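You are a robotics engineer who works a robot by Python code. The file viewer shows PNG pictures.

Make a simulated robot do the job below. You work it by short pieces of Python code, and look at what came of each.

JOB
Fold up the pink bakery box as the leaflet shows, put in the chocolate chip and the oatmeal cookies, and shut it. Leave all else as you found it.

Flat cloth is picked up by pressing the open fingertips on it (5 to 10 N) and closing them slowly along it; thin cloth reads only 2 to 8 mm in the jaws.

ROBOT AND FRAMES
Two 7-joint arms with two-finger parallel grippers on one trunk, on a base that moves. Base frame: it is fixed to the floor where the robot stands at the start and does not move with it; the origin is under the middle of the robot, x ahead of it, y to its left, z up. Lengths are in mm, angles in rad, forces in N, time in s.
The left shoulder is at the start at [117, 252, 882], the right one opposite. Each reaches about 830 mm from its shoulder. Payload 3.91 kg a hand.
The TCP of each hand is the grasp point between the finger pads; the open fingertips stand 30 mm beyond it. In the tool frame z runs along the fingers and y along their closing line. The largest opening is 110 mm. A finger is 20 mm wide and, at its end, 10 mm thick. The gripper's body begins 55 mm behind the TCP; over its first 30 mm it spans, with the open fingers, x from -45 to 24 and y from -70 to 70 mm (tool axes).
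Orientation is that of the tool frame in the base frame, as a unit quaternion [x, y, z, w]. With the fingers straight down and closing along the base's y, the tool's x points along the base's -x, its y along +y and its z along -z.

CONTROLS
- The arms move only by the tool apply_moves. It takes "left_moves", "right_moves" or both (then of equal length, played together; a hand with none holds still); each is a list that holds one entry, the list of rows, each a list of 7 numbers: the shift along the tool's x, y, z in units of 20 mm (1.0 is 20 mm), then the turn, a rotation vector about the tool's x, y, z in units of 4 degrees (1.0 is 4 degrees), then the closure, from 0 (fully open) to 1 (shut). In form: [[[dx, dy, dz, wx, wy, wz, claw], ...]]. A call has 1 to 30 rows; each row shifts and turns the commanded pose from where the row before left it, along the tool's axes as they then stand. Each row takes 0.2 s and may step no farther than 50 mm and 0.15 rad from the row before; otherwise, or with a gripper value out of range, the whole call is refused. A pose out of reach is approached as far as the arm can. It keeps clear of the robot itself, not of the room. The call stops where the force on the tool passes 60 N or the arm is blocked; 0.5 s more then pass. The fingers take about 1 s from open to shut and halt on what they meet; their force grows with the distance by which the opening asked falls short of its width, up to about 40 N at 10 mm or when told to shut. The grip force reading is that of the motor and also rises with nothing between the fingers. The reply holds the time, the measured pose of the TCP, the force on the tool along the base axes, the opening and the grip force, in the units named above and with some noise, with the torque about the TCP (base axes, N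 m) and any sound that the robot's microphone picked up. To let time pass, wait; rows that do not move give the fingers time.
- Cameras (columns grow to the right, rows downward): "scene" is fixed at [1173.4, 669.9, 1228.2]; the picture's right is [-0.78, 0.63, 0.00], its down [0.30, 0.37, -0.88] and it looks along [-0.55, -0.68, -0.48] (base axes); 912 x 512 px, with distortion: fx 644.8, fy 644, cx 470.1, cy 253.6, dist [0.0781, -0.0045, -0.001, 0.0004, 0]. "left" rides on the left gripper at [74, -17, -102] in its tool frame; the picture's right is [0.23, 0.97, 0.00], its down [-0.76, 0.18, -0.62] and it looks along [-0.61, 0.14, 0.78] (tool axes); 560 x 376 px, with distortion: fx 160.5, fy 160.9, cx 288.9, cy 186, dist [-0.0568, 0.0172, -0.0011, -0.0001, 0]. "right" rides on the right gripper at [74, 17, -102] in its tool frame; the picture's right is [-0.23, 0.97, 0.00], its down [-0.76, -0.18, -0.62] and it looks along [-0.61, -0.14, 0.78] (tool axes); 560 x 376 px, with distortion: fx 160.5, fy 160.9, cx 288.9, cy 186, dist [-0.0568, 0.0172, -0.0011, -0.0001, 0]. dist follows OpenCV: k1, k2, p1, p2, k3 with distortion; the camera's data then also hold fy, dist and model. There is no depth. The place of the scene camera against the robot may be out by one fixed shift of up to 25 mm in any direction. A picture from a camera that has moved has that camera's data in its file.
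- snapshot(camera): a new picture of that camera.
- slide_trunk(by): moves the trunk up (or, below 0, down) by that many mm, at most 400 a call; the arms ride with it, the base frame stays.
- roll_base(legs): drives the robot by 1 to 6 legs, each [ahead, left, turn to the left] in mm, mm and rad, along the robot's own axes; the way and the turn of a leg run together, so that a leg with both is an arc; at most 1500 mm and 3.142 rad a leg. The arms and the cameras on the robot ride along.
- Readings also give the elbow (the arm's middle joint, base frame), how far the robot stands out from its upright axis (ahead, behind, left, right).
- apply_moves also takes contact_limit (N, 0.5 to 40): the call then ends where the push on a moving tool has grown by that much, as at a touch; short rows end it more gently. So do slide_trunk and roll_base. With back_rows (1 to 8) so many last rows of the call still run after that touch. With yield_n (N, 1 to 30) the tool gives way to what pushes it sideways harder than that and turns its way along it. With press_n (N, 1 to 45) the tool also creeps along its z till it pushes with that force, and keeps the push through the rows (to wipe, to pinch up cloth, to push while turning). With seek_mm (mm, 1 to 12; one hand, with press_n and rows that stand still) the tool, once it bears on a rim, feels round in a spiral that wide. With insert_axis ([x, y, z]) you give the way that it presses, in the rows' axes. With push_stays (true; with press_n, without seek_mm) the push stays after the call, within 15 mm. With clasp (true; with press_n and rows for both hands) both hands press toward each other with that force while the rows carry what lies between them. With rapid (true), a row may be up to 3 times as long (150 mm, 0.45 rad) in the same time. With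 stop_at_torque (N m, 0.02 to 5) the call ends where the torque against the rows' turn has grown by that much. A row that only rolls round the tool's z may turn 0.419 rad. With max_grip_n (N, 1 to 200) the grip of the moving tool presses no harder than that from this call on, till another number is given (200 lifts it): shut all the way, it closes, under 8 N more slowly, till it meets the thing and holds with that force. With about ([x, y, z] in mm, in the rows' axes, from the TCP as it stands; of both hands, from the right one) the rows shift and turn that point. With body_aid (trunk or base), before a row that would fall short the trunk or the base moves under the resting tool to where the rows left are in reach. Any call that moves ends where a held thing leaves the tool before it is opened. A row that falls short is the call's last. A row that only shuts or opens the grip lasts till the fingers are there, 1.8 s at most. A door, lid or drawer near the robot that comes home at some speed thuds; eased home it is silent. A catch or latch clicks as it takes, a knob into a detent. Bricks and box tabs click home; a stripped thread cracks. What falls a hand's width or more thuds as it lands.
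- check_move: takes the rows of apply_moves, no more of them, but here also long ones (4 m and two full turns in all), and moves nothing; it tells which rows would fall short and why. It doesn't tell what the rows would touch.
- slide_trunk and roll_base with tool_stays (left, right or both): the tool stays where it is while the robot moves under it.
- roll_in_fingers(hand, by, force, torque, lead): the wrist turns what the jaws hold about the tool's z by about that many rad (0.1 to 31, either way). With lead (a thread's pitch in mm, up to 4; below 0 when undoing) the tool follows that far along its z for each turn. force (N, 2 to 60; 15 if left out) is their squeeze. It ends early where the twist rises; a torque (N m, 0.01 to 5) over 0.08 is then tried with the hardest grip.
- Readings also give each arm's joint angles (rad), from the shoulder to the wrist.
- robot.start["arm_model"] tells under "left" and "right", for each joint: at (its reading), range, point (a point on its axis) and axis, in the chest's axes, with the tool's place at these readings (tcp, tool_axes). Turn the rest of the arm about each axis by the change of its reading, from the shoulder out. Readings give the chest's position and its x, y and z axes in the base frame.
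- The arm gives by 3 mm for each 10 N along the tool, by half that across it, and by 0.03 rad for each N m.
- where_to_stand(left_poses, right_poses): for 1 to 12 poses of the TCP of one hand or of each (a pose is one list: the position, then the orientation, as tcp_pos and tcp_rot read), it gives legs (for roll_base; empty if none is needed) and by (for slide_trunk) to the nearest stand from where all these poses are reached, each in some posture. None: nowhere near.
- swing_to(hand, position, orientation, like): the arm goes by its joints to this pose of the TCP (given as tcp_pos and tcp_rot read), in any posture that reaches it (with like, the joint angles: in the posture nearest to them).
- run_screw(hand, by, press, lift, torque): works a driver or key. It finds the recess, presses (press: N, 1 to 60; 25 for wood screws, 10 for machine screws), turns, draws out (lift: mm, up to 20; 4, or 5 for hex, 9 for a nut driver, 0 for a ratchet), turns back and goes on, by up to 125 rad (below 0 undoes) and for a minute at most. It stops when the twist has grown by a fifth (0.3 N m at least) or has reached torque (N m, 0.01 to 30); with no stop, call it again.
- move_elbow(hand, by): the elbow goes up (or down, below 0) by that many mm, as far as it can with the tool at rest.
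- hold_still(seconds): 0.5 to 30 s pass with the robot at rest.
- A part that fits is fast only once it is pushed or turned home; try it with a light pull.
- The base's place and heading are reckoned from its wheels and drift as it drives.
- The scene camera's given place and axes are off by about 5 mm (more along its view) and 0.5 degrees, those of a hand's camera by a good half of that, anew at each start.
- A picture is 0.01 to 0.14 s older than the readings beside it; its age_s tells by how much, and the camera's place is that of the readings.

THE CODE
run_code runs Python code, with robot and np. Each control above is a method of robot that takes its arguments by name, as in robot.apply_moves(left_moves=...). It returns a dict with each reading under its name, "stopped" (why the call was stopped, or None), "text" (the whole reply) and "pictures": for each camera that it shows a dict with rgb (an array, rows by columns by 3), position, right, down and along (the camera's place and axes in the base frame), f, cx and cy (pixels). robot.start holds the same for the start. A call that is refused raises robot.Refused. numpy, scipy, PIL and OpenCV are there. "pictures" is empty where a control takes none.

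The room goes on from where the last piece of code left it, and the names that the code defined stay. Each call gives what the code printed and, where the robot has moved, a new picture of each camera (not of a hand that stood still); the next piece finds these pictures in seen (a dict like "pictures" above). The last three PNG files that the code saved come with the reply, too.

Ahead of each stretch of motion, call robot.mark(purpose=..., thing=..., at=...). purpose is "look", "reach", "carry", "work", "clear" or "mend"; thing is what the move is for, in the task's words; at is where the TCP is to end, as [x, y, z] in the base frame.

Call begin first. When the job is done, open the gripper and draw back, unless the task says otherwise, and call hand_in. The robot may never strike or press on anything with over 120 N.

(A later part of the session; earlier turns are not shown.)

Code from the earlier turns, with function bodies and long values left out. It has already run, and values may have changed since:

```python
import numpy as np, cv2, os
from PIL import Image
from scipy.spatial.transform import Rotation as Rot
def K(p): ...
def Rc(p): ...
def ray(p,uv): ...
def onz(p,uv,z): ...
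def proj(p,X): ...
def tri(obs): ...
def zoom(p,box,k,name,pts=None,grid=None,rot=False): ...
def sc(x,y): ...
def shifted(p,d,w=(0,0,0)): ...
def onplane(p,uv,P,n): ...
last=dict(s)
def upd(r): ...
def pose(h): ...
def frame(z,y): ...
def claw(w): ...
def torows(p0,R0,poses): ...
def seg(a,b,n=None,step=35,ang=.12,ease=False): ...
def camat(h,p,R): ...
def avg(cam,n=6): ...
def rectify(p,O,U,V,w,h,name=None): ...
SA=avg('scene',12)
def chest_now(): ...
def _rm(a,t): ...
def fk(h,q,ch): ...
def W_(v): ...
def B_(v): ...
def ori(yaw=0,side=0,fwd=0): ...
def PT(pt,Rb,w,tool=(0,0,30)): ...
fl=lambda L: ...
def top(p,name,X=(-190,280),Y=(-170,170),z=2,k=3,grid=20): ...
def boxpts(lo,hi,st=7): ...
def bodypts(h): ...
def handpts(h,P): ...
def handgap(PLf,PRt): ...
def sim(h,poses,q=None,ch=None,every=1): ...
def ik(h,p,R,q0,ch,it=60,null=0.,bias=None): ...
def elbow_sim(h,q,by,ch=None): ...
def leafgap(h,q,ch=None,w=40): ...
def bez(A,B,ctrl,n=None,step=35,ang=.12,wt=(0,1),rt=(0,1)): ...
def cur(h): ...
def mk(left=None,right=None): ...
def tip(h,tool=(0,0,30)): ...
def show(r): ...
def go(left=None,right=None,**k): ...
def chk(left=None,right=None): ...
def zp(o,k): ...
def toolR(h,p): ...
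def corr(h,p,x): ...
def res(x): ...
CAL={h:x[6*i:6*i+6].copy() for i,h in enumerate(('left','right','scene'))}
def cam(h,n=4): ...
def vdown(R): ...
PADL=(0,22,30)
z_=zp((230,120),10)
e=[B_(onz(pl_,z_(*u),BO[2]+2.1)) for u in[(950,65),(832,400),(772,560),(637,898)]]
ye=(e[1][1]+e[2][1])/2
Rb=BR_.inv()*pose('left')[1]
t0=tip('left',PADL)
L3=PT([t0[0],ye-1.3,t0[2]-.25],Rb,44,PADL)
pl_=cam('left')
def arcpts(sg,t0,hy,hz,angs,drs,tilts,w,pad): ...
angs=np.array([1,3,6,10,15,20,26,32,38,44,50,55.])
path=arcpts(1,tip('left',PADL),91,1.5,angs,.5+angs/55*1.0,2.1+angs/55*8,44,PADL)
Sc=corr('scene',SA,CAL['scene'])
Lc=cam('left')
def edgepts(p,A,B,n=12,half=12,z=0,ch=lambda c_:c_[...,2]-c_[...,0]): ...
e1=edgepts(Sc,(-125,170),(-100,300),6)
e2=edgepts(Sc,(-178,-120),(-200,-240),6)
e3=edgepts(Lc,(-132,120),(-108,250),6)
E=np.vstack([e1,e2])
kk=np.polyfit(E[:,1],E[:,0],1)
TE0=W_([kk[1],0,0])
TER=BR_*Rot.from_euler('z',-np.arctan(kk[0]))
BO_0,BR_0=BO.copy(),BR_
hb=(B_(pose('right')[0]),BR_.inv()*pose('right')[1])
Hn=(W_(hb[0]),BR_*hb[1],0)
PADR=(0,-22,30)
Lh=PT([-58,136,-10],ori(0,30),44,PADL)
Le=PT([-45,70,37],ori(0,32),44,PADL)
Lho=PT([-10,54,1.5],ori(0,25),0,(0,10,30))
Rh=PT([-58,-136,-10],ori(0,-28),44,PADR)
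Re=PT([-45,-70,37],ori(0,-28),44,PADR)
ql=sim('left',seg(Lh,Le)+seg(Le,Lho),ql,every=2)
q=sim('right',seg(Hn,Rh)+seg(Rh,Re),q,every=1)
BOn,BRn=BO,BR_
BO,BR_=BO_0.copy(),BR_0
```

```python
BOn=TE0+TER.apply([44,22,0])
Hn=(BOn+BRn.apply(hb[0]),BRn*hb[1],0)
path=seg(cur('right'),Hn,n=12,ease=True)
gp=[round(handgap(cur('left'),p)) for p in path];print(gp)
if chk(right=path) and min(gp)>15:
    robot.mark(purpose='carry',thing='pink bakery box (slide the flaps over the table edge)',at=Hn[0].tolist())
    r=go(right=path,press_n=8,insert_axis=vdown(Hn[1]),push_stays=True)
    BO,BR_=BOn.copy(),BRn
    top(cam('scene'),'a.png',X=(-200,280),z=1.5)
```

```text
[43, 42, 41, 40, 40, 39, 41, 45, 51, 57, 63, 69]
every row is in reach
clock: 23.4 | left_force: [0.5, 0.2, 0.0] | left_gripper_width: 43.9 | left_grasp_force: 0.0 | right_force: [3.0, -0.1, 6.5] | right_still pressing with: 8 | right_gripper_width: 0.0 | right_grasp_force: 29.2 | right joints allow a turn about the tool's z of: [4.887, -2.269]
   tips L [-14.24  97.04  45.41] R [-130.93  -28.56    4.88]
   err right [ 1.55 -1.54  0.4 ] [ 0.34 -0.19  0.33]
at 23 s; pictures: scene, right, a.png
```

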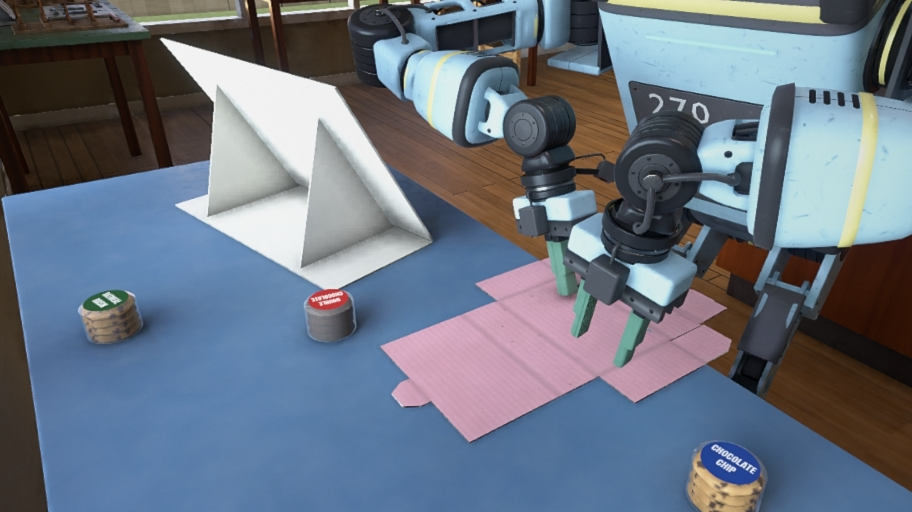

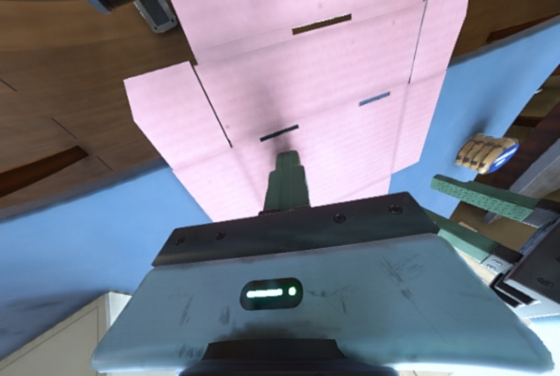

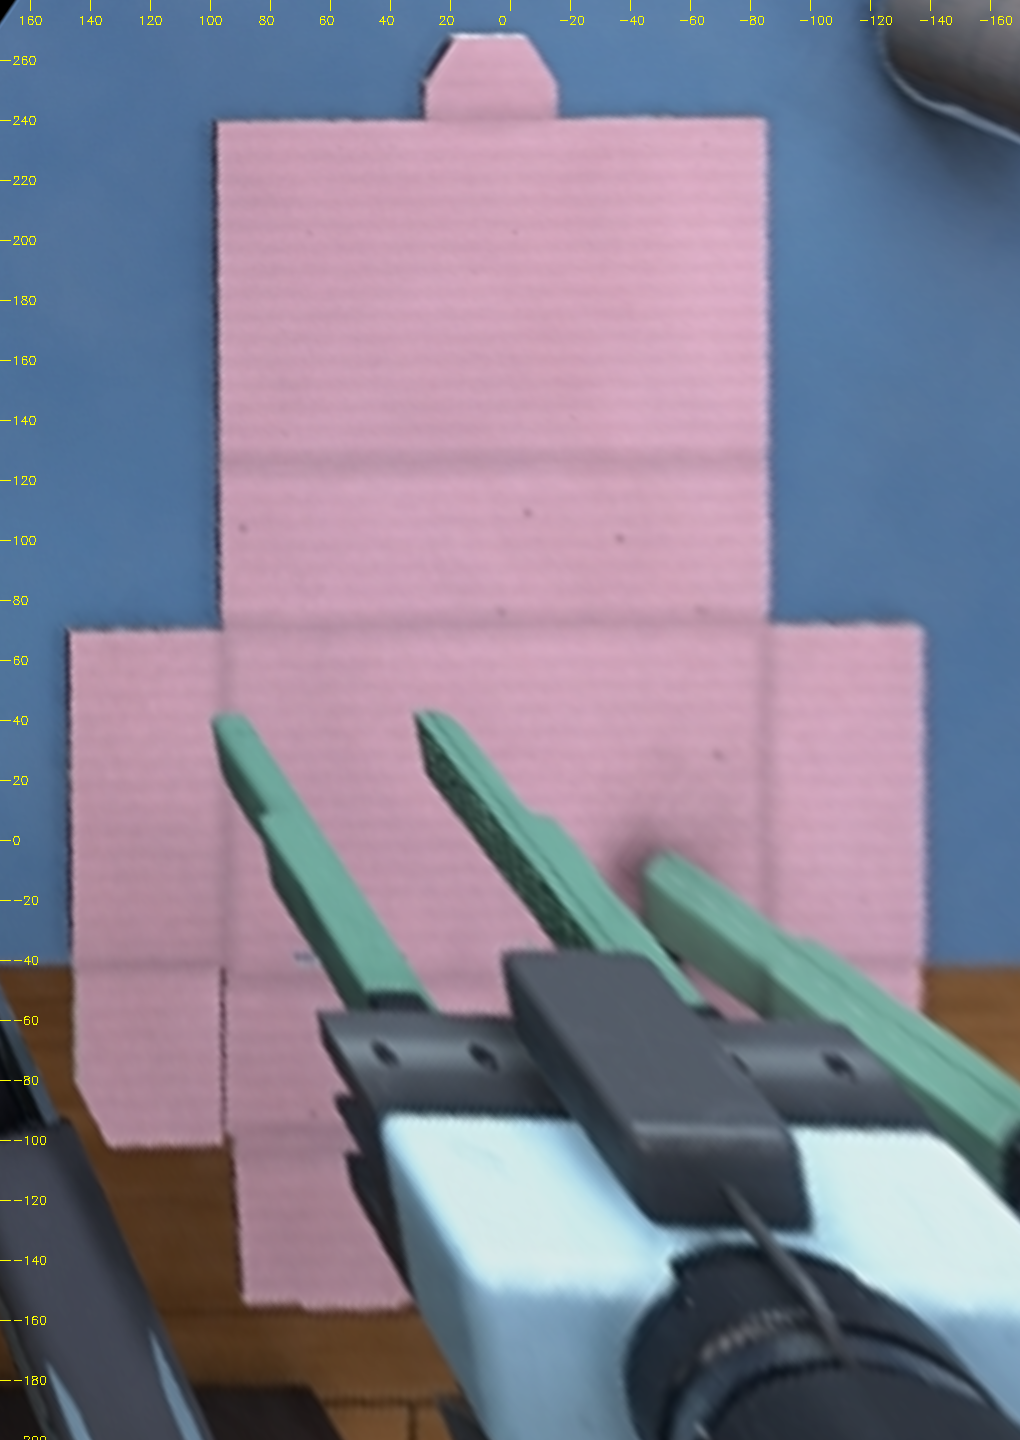

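```python
BO=W_([14.6,4.8,0]);BR_=BR_*Rot.from_euler('z',.35,degrees=True)
def edgeX(Y):
    n_=TER.apply([1,0,0]);return -((W_([0,Y,0])-TE0)@n_)/(BR_.apply([1,0,0])@n_)
print(edgeX(140),edgeX(-140))
Rcam=cam('right');top(Rcam,'b.png',X=(-150,80),z=1.5)
def polar(sg,X,r_,ph,tl=30,w=44,tool=None):
    return PT([X,sg*(91+r_*np.cos(np.radians(ph))),1+r_*np.sin(np.radians(ph))],ori(0,sg*tl),w,tool or (0,sg*w/2,30))
Xh=edgeX(140)-15
CL=(0,22,19)
La=PT([Xh,156,22],ori(0,30),44,CL);Lb=PT([Xh,142.5,-1],ori(0,30),44,CL)
path=bez(cur('left'),La,[La[0]+BR_.apply([0,15,30])],n=8)+seg(La,Lb,n=3)
robot.mark(purpose='reach',thing='left side wall of the box',at=Lb[0].tolist())
if chk(left=path):
    r=go(left=path);zoom(cam('scene'),(560,260,800,440),6,'a.png',grid=10)
```

```text
-57.745871393853406 -59.4563153362942
every row is in reach
clock: 25.9 | left_force: [-0.1, 0.0, -0.3] | left_gripper_width: 43.9 | left_grasp_force: 0.1 | right_force: [2.2, -0.5, 6.5] | right_still pressing with: 8 | right_gripper_width: 0.0 | right_grasp_force: 29.1 | left joints allow a turn about the tool's z of: [3.84, -2.094]
   tips L [-72.73 116.17   0.19] R [-29.99 -50.15   4.68]
   err left [ 0.09 -1.87 -0.24] [ 0.2   0.15 -0.02]
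at 26 s; pictures: scene, left, b.png, a.png
```

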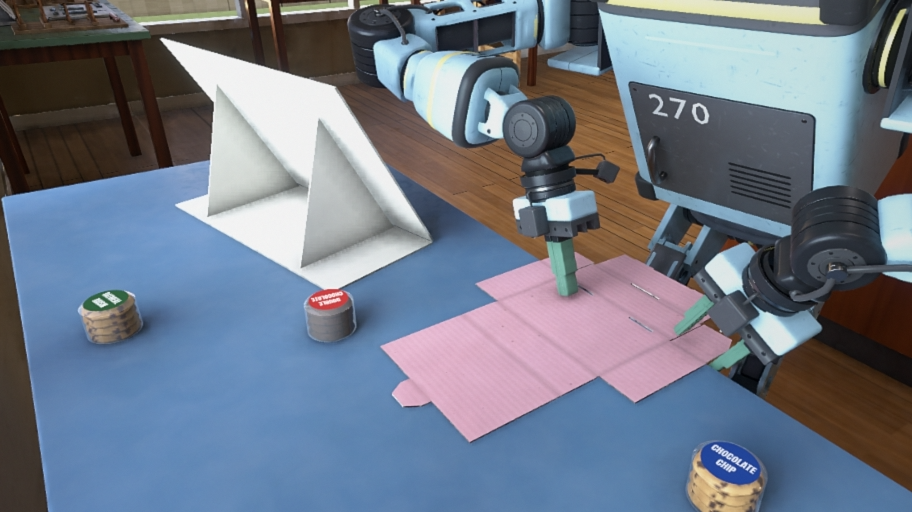

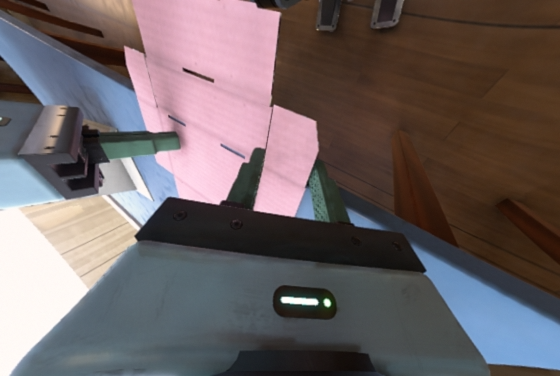

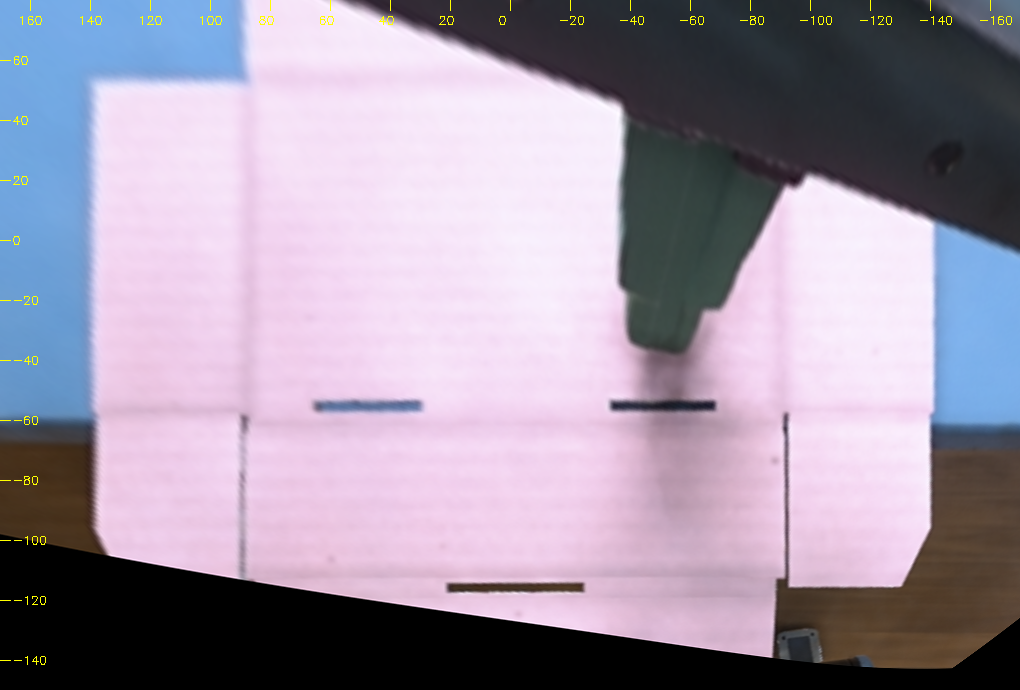

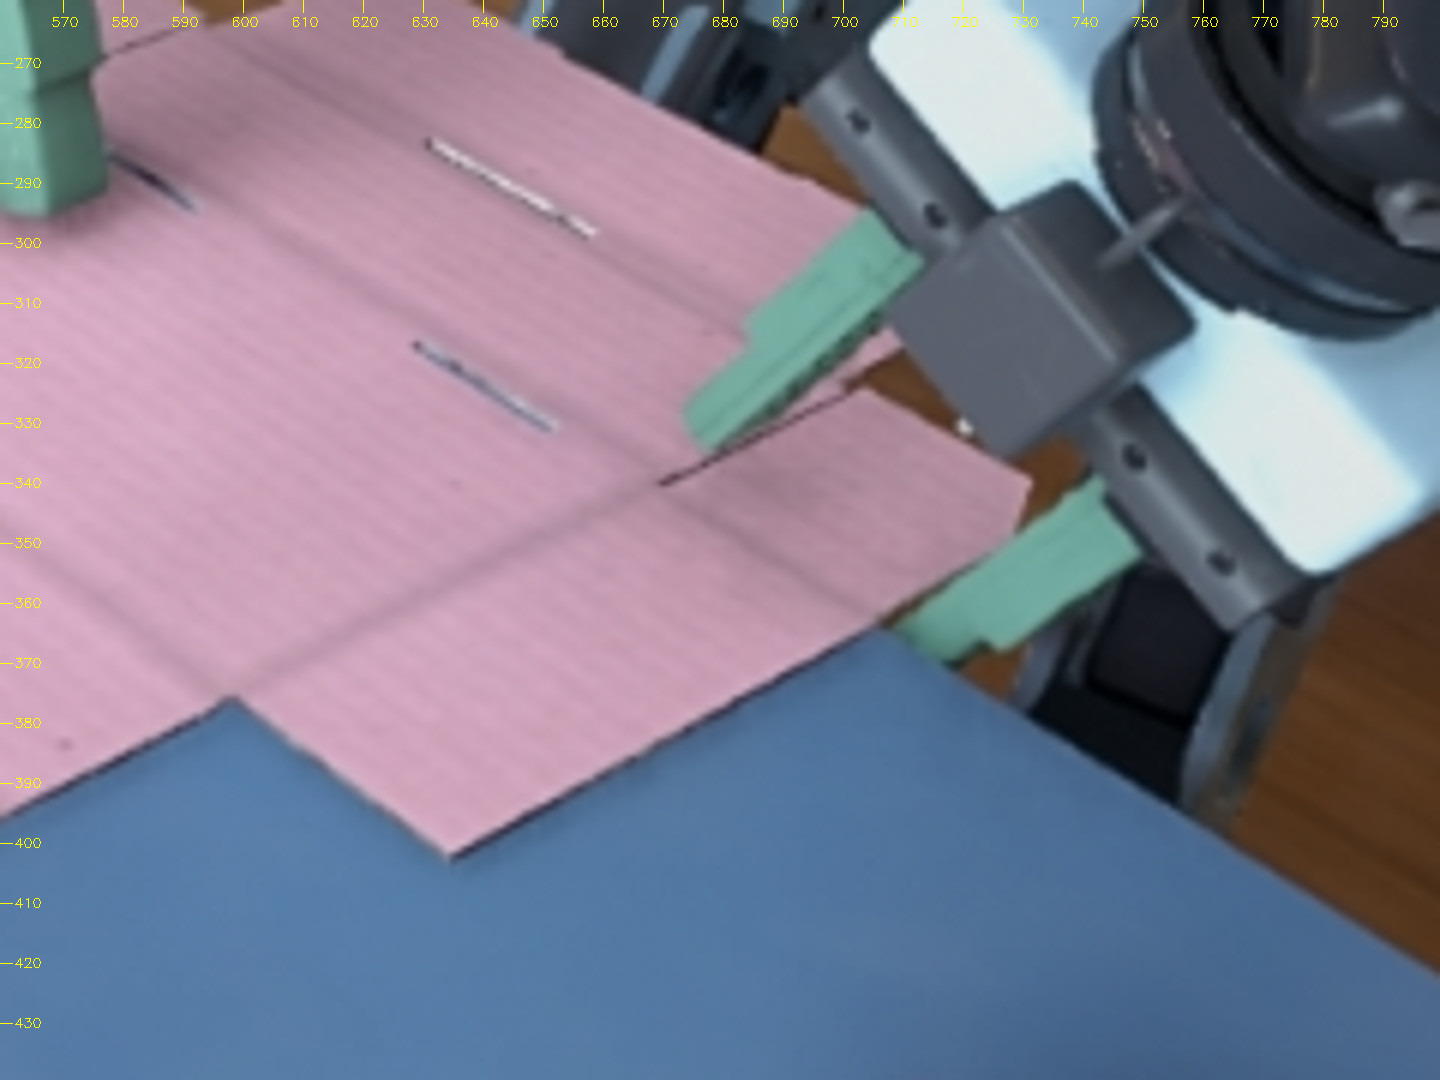

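```python
BO=W_([-.7,-.7,0])
robot.mark(purpose='work',thing='left side wall of the box (fold up)',at=polar(1,-55,38,116)[0].tolist())
path=[polar(1,Xh+.7+dx,r_,ph,tool=CL) for ph,r_,dx in[(5,49.3,0),(13,49,0),(22,48.7,0),(31,48.4,1.5),(41,48.2,3),(51,48,3.5),(60,48,3.5)]]
r=go(left=path);zoom(cam('scene'),(540,240,800,440),6,'a.png',grid=10)
```

```text
clock: 27.8 | left_force: [-0.6, 1.9, -0.4] | left_gripper_width: 44.0 | left_grasp_force: 0.5 | right_force: [3.0, -1.2, 7.4] | right_still pressing with: 8 | right_gripper_width: 0.0 | right_grasp_force: 28.9 | left joints allow a turn about the tool's z of: [4.014, -1.92]
   tips L [-68.9   92.46  43.54] R [-29.46 -49.67   4.69]
   err left [-0.39  2.2  -0.61] [-0.4  -0.13 -0.07]
at 28 s; pictures: scene, left, a.png
```

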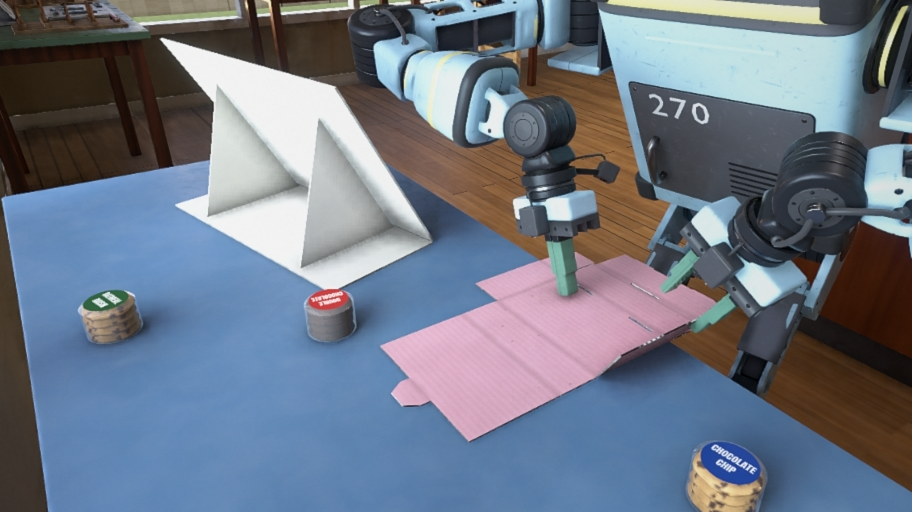

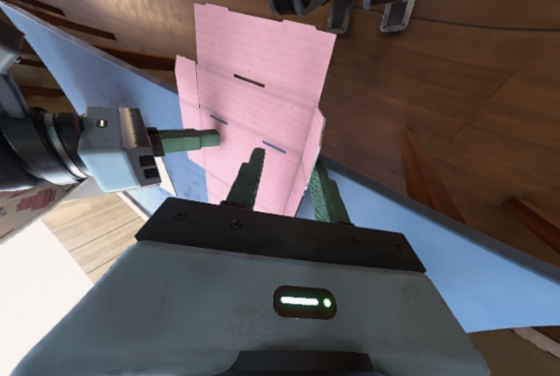

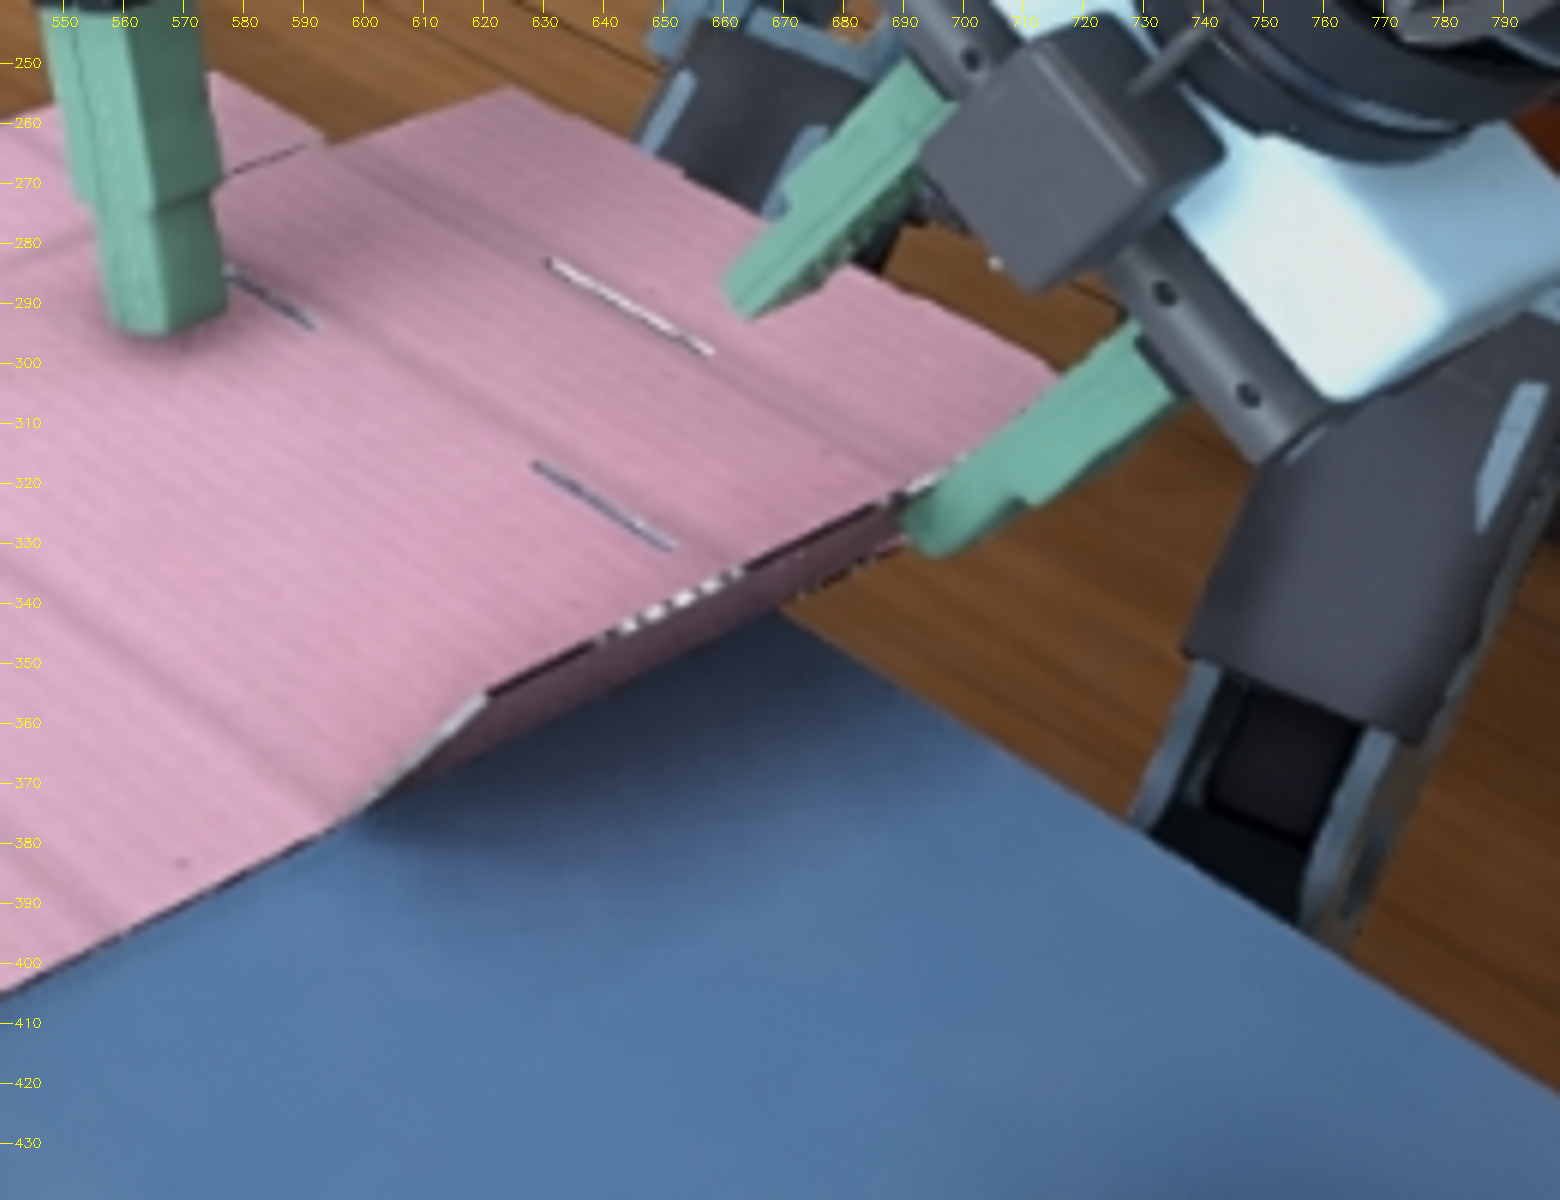

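```python
ANG=dict(sl=0,sr=0,el=0,er=0,f=0,s1=0,s2=0,b=0,l=0,t=0)
GEO=dict(fx=-60.,fh=52.,sw=6.6,ih=49.3,bx=58.,bh=53.5,ll=114.2,tl=28.)
def model(A):
    out={};rd=np.radians;G=GEO
    out['base']=np.array([[G['fx'],91,1.5],[G['bx'],91,1.5],[G['bx'],-91,1.5],[G['fx'],-91,1.5]])
    for sg,k in((1,'l'),(-1,'r')):
        th=rd(A['s'+k]);u=np.array([0,sg*np.cos(th),np.sin(th)]);nn=np.array([0,-sg*np.sin(th),np.cos(th)]);o=np.array([0,sg*90.5,.75]);X=np.array([1.,0,0])
        out['s'+k]=np.array([o-56*X,o+56*X,o+56*X+51.3*u,o-56*X+51.3*u])
        e=rd(A['e'+k]);d=-X*np.cos(e)+nn*np.sin(e);o2=o-56*X
        out['e'+k]=np.array([o2+1.6*u,o2+49.9*u,o2+49.9*u+39*d,o2+40*u+58.7*d,o2+1.6*u+58.7*d])
        out['slot'+k]=np.array([[-55.2,sg*67.8,1.5],[-51.8,sg*67.8,1.5],[-51.8,sg*31.5,1.5],[-55.2,sg*31.5,1.5]])
    Y=np.array([0,1.,0]);o=np.array([G['fx'],0,.75]);th=0
    for k,L,w0,w1 in(('f',G['fh'],91,91),('s1',G['sw'],88.5,88.5),('s2',G['ih'],88.5,84.8)):
        th+=rd(A[k]);d=np.array([-np.cos(th),0,np.sin(th)]);o2=o+d*L
        out[k]=np.array([o+w0*Y,o2+w1*Y,o2-w1*Y,o-w0*Y])
        if k=='s1': out['tslot']=np.array([o+d*1.5+23.2*Y,o+d*4.9+23.2*Y,o+d*4.9-23.2*Y,o+d*1.5-23.2*Y])
        o=o2
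    o=np.array([G['bx'],0,.75]);th=0
    for k,L in(('b',G['bh']),('l',G['ll']),('t',G['tl'])):
        th+=rd(A[k]);d=np.array([np.cos(th),0,np.sin(th)]);o2=o+d*L
        out[k]=np.array([o+91.3*Y,o2+91.3*Y,o2-91.3*Y,o-91.3*Y]) if k!='t' else np.array([o+22*Y,o+d*11.5+22*Y,o2+12*Y,o2-12*Y,o+d*11.5-22*Y,o-22*Y]);o=o2
    return out
def over(p,box,k,name,A=None,lines=True,rot=False):
    zoom(p,box,k,name,grid=10 if k>4 else 20);im=np.array(Image.open(name))
    for nm,Pn in model(A or ANG).items():
        Q=np.vstack([Pn[i]+(Pn[(i+1)%len(Pn)]-Pn[i])*np.linspace(0,1,9)[:,None] for i in range(len(Pn))]);Wq=W_(Q)
        okk=((Wq-p['position'])@p['along'])>10;uv=(proj(p,Wq)-box[:2]+.5)*k
        for u,o_ in zip(uv,okk):
            if o_ and np.abs(u).max()<5000: cv2.circle(im,(int(u[0]),int(u[1])),2,(0,255,0),-1)
    Image.fromarray(im[::-1,::-1] if rot else im).save(name)
def Bplane(p,uv,axis,val):
    P_=np.zeros(3);P_[axis]=val;return B_(onplane(p,uv,W_(P_),BR_.apply(np.eye(3)[axis])))
Xp=tip('left')[0]
path=[polar(1,Xp,37.5,ph) for ph in(67,77,87,97,106,113,116,116,108,97,86,78)]
print(handgap(path[6],cur('right')))
if chk(left=path):
    r=go(left=path);ANG['sl']=90;Sc=cam('scene');over(Sc,(540,240,800,440),6,'a.png')
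```

```text
48.97608967570427
every row is in reach
clock: 30.6 | left_force: [0.1, -0.4, -0.8] | left_gripper_width: 43.9 | left_grasp_force: 0.0 | right_force: [2.0, -0.6, 8.4] | right_still pressing with: 8 | right_gripper_width: 0.0 | right_grasp_force: 28.5 | left joints allow a turn about the tool's z of: [4.014, -1.92]
   tips L [-69.53  79.77  48.02] R [-28.96 -49.22   5.28]
   err left [-0.77 -0.01 -0.64] [ 0.08 -0.33 -0.01]
at 31 s; pictures: scene, left, a.png
```

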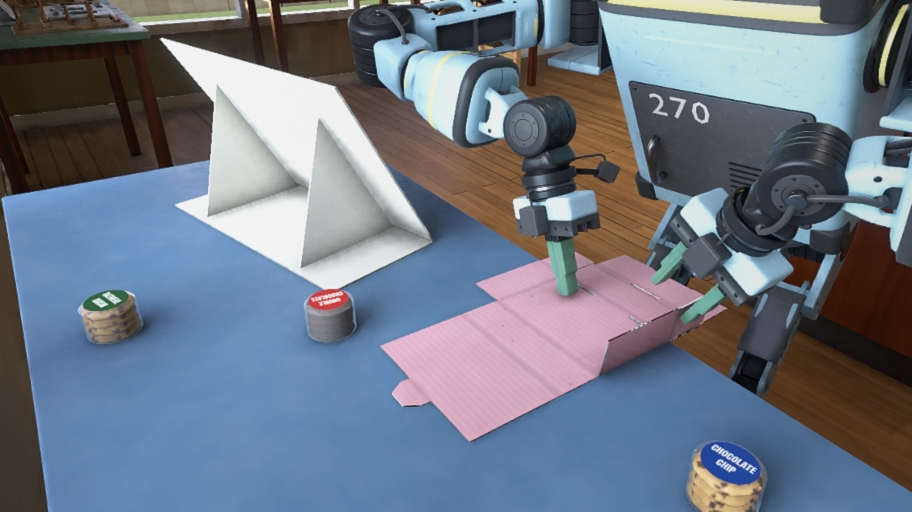

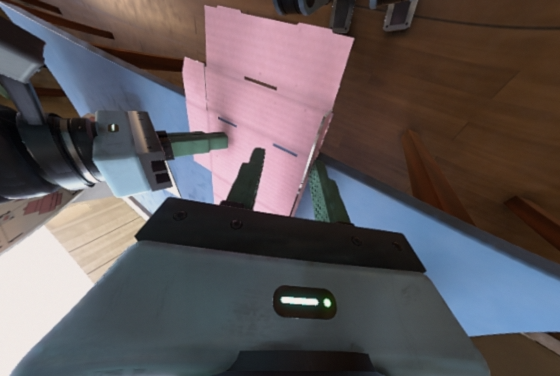

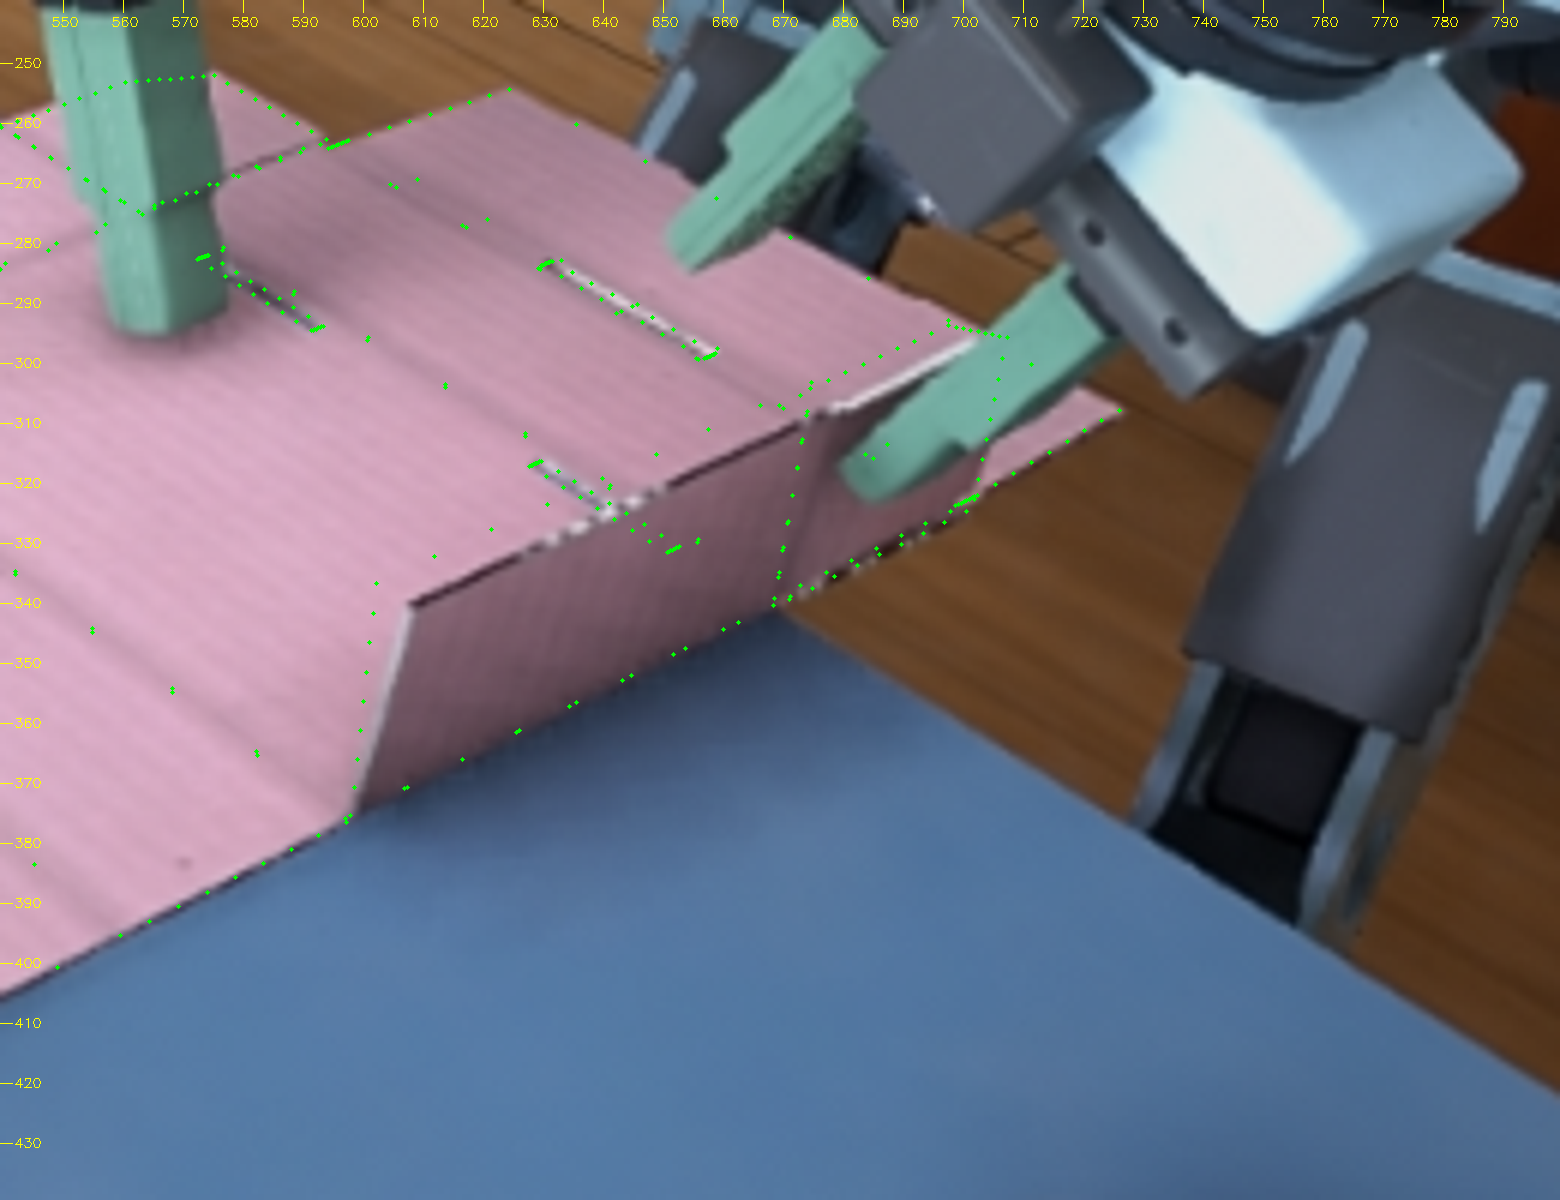

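```python
z_=zp((540,240),6)
v=Bplane(Sc,z_(411,606),0,56);print(v,np.degrees(np.arctan2(v[2]-.75,v[1]-90.5)))
Lc=cam('left');zoom(Lc,(260,90,370,220),9,'a.png',grid=10)
ANG['sl']=80;Rcam=cam('right');over(Rcam,(330,0,500,200),6,'b.png')
print(tip('left',PADL))
```

```text
[56.   98.84 52.09] 80.76931069248444
[-69.46  98.84  37.04]
at 31 s; pictures: a.png, b.png
```

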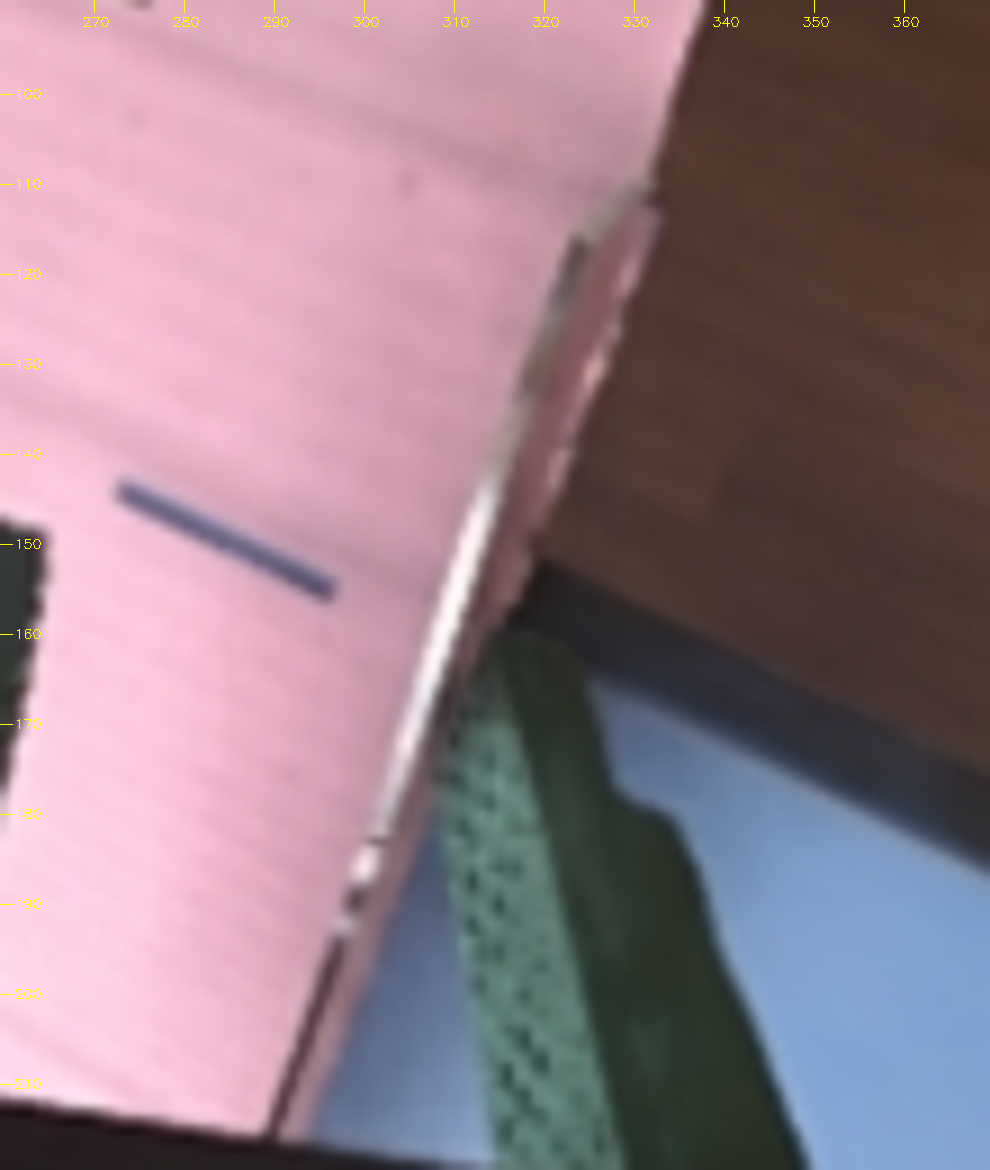

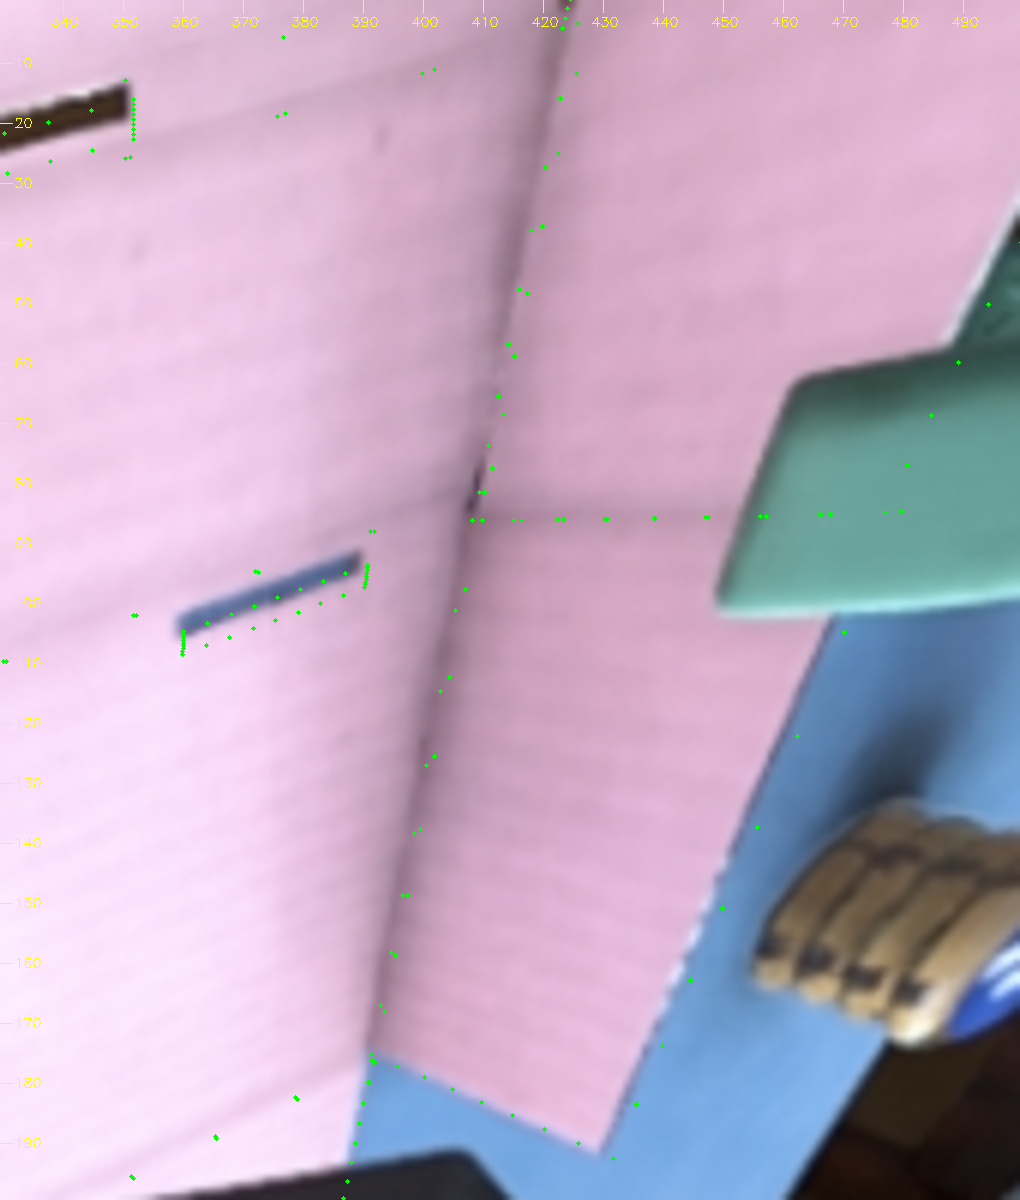

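```python
path=[polar(1,Xp,37.5,ph) for ph in(90,104,116,125,130,130,120,105,90,75)]
r=go(left=path);ANG['sl']=90;Sc=cam('scene');over(Sc,(540,240,800,440),6,'a.png')
```

```text
clock: 33.0 | left_force: [0.5, 0.6, 0.6] | left_gripper_width: 43.9 | left_grasp_force: 0.0 | right_force: [1.9, -0.1, 7.9] | right_still pressing with: 8 | right_gripper_width: 0.0 | right_grasp_force: 28.7 | left joints allow a turn about the tool's z of: [4.014, -1.92]
   tips L [-68.72  81.76  50.28] R [-29.07 -49.13   5.28]
   err left [0.36 0.19 2.01] [-0.17  0.36 -0.08]
at 33 s; pictures: scene, a.png
```

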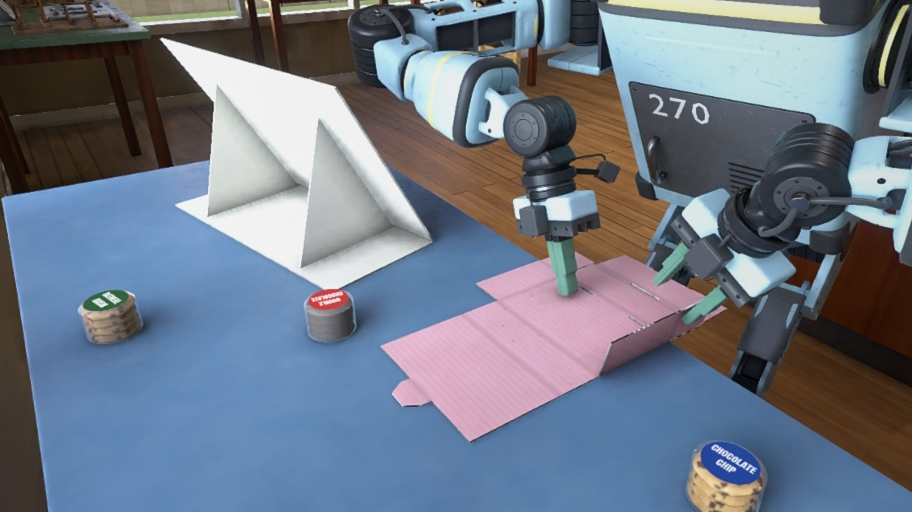

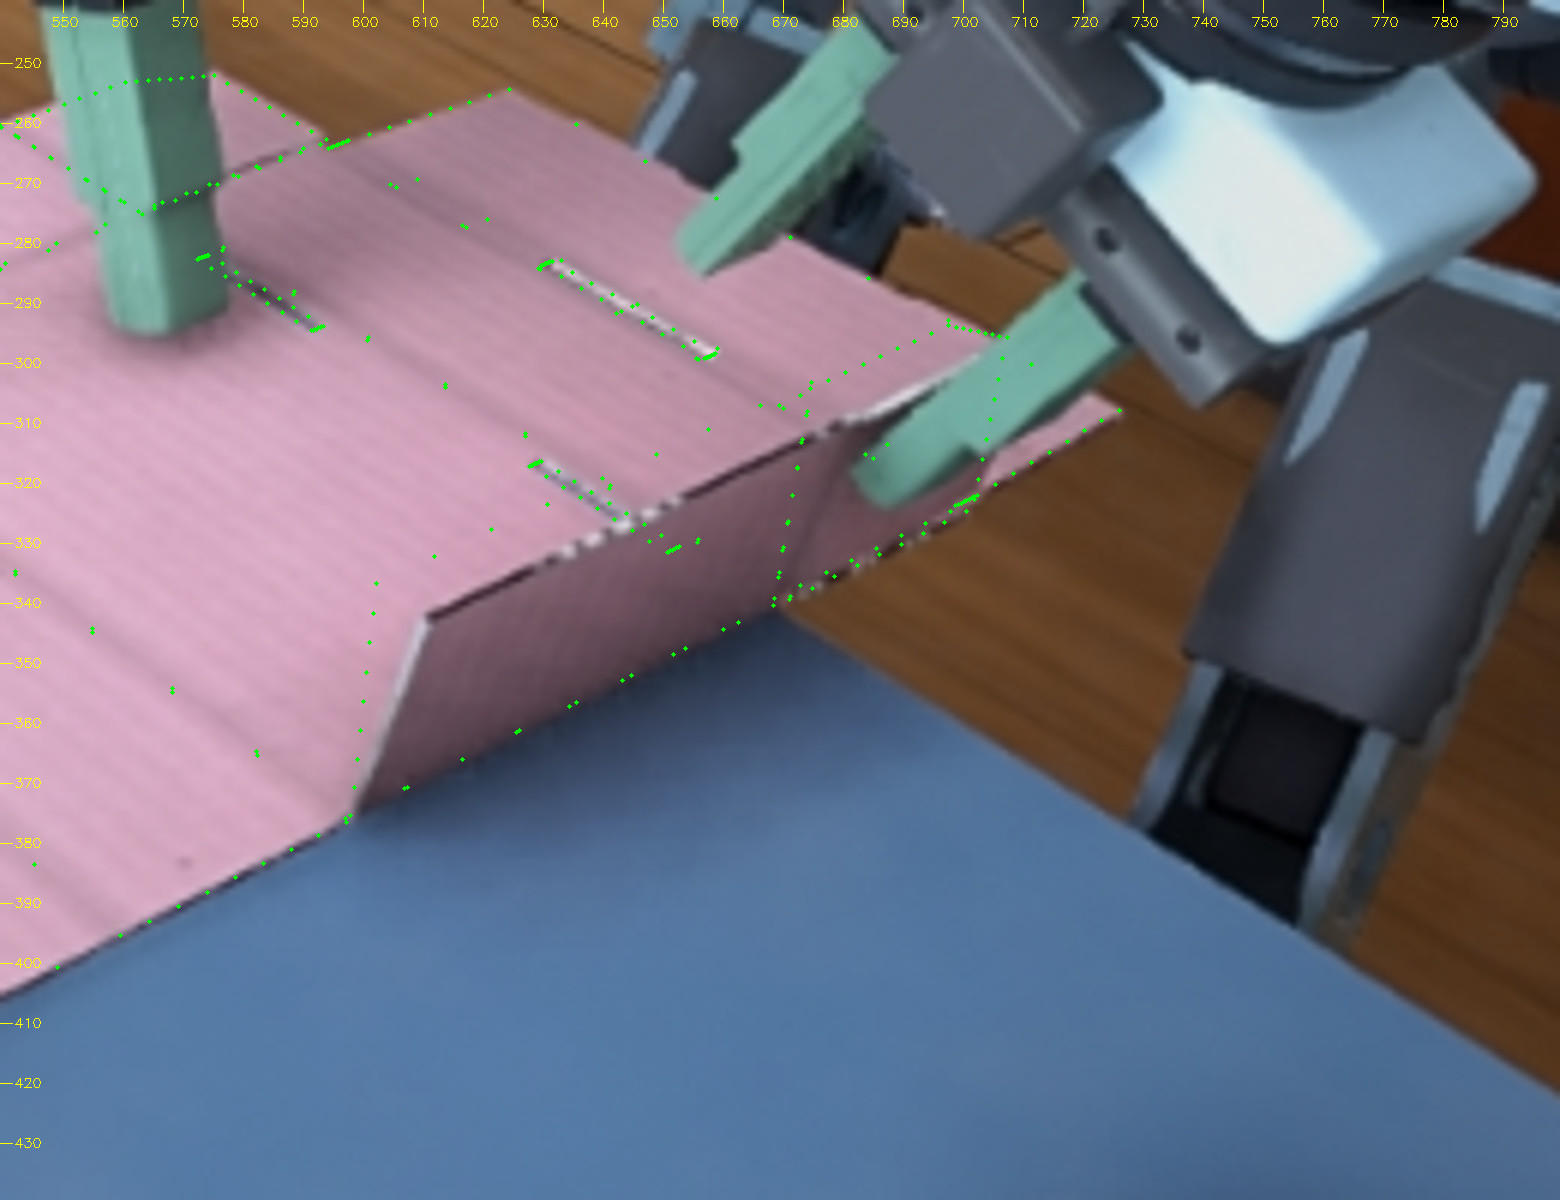

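```python
path=[polar(1,Xp,r_,ph) for ph,r_ in((66,40),(57,44),(50,48))]
robot.mark(purpose='clear',thing='left side wall of the box',at=path[-1][0].tolist())
r=go(left=path);Sc=cam('scene');ANG['sl']=70;over(Sc,(540,240,800,440),6,'a.png');print(tip('left',PADL))
```

```text
clock: 33.9 | left_force: [-0.2, -0.2, -0.4] | left_gripper_width: 44.0 | left_grasp_force: 0.0 | right_force: [2.1, -0.6, 8.4] | right_still pressing with: 8 | right_gripper_width: 0.0 | right_grasp_force: 29.0 | left joints allow a turn about the tool's z of: [4.014, -1.92]
   tips L [-68.67 103.65  47.86] R [-29.07 -49.13   5.28]
   err left [ 0.26  0.7  -0.83] [ 0.31  0.01 -0.1 ]
[-68.64 122.76  36.96]
at 34 s; pictures: scene, left, a.png
```

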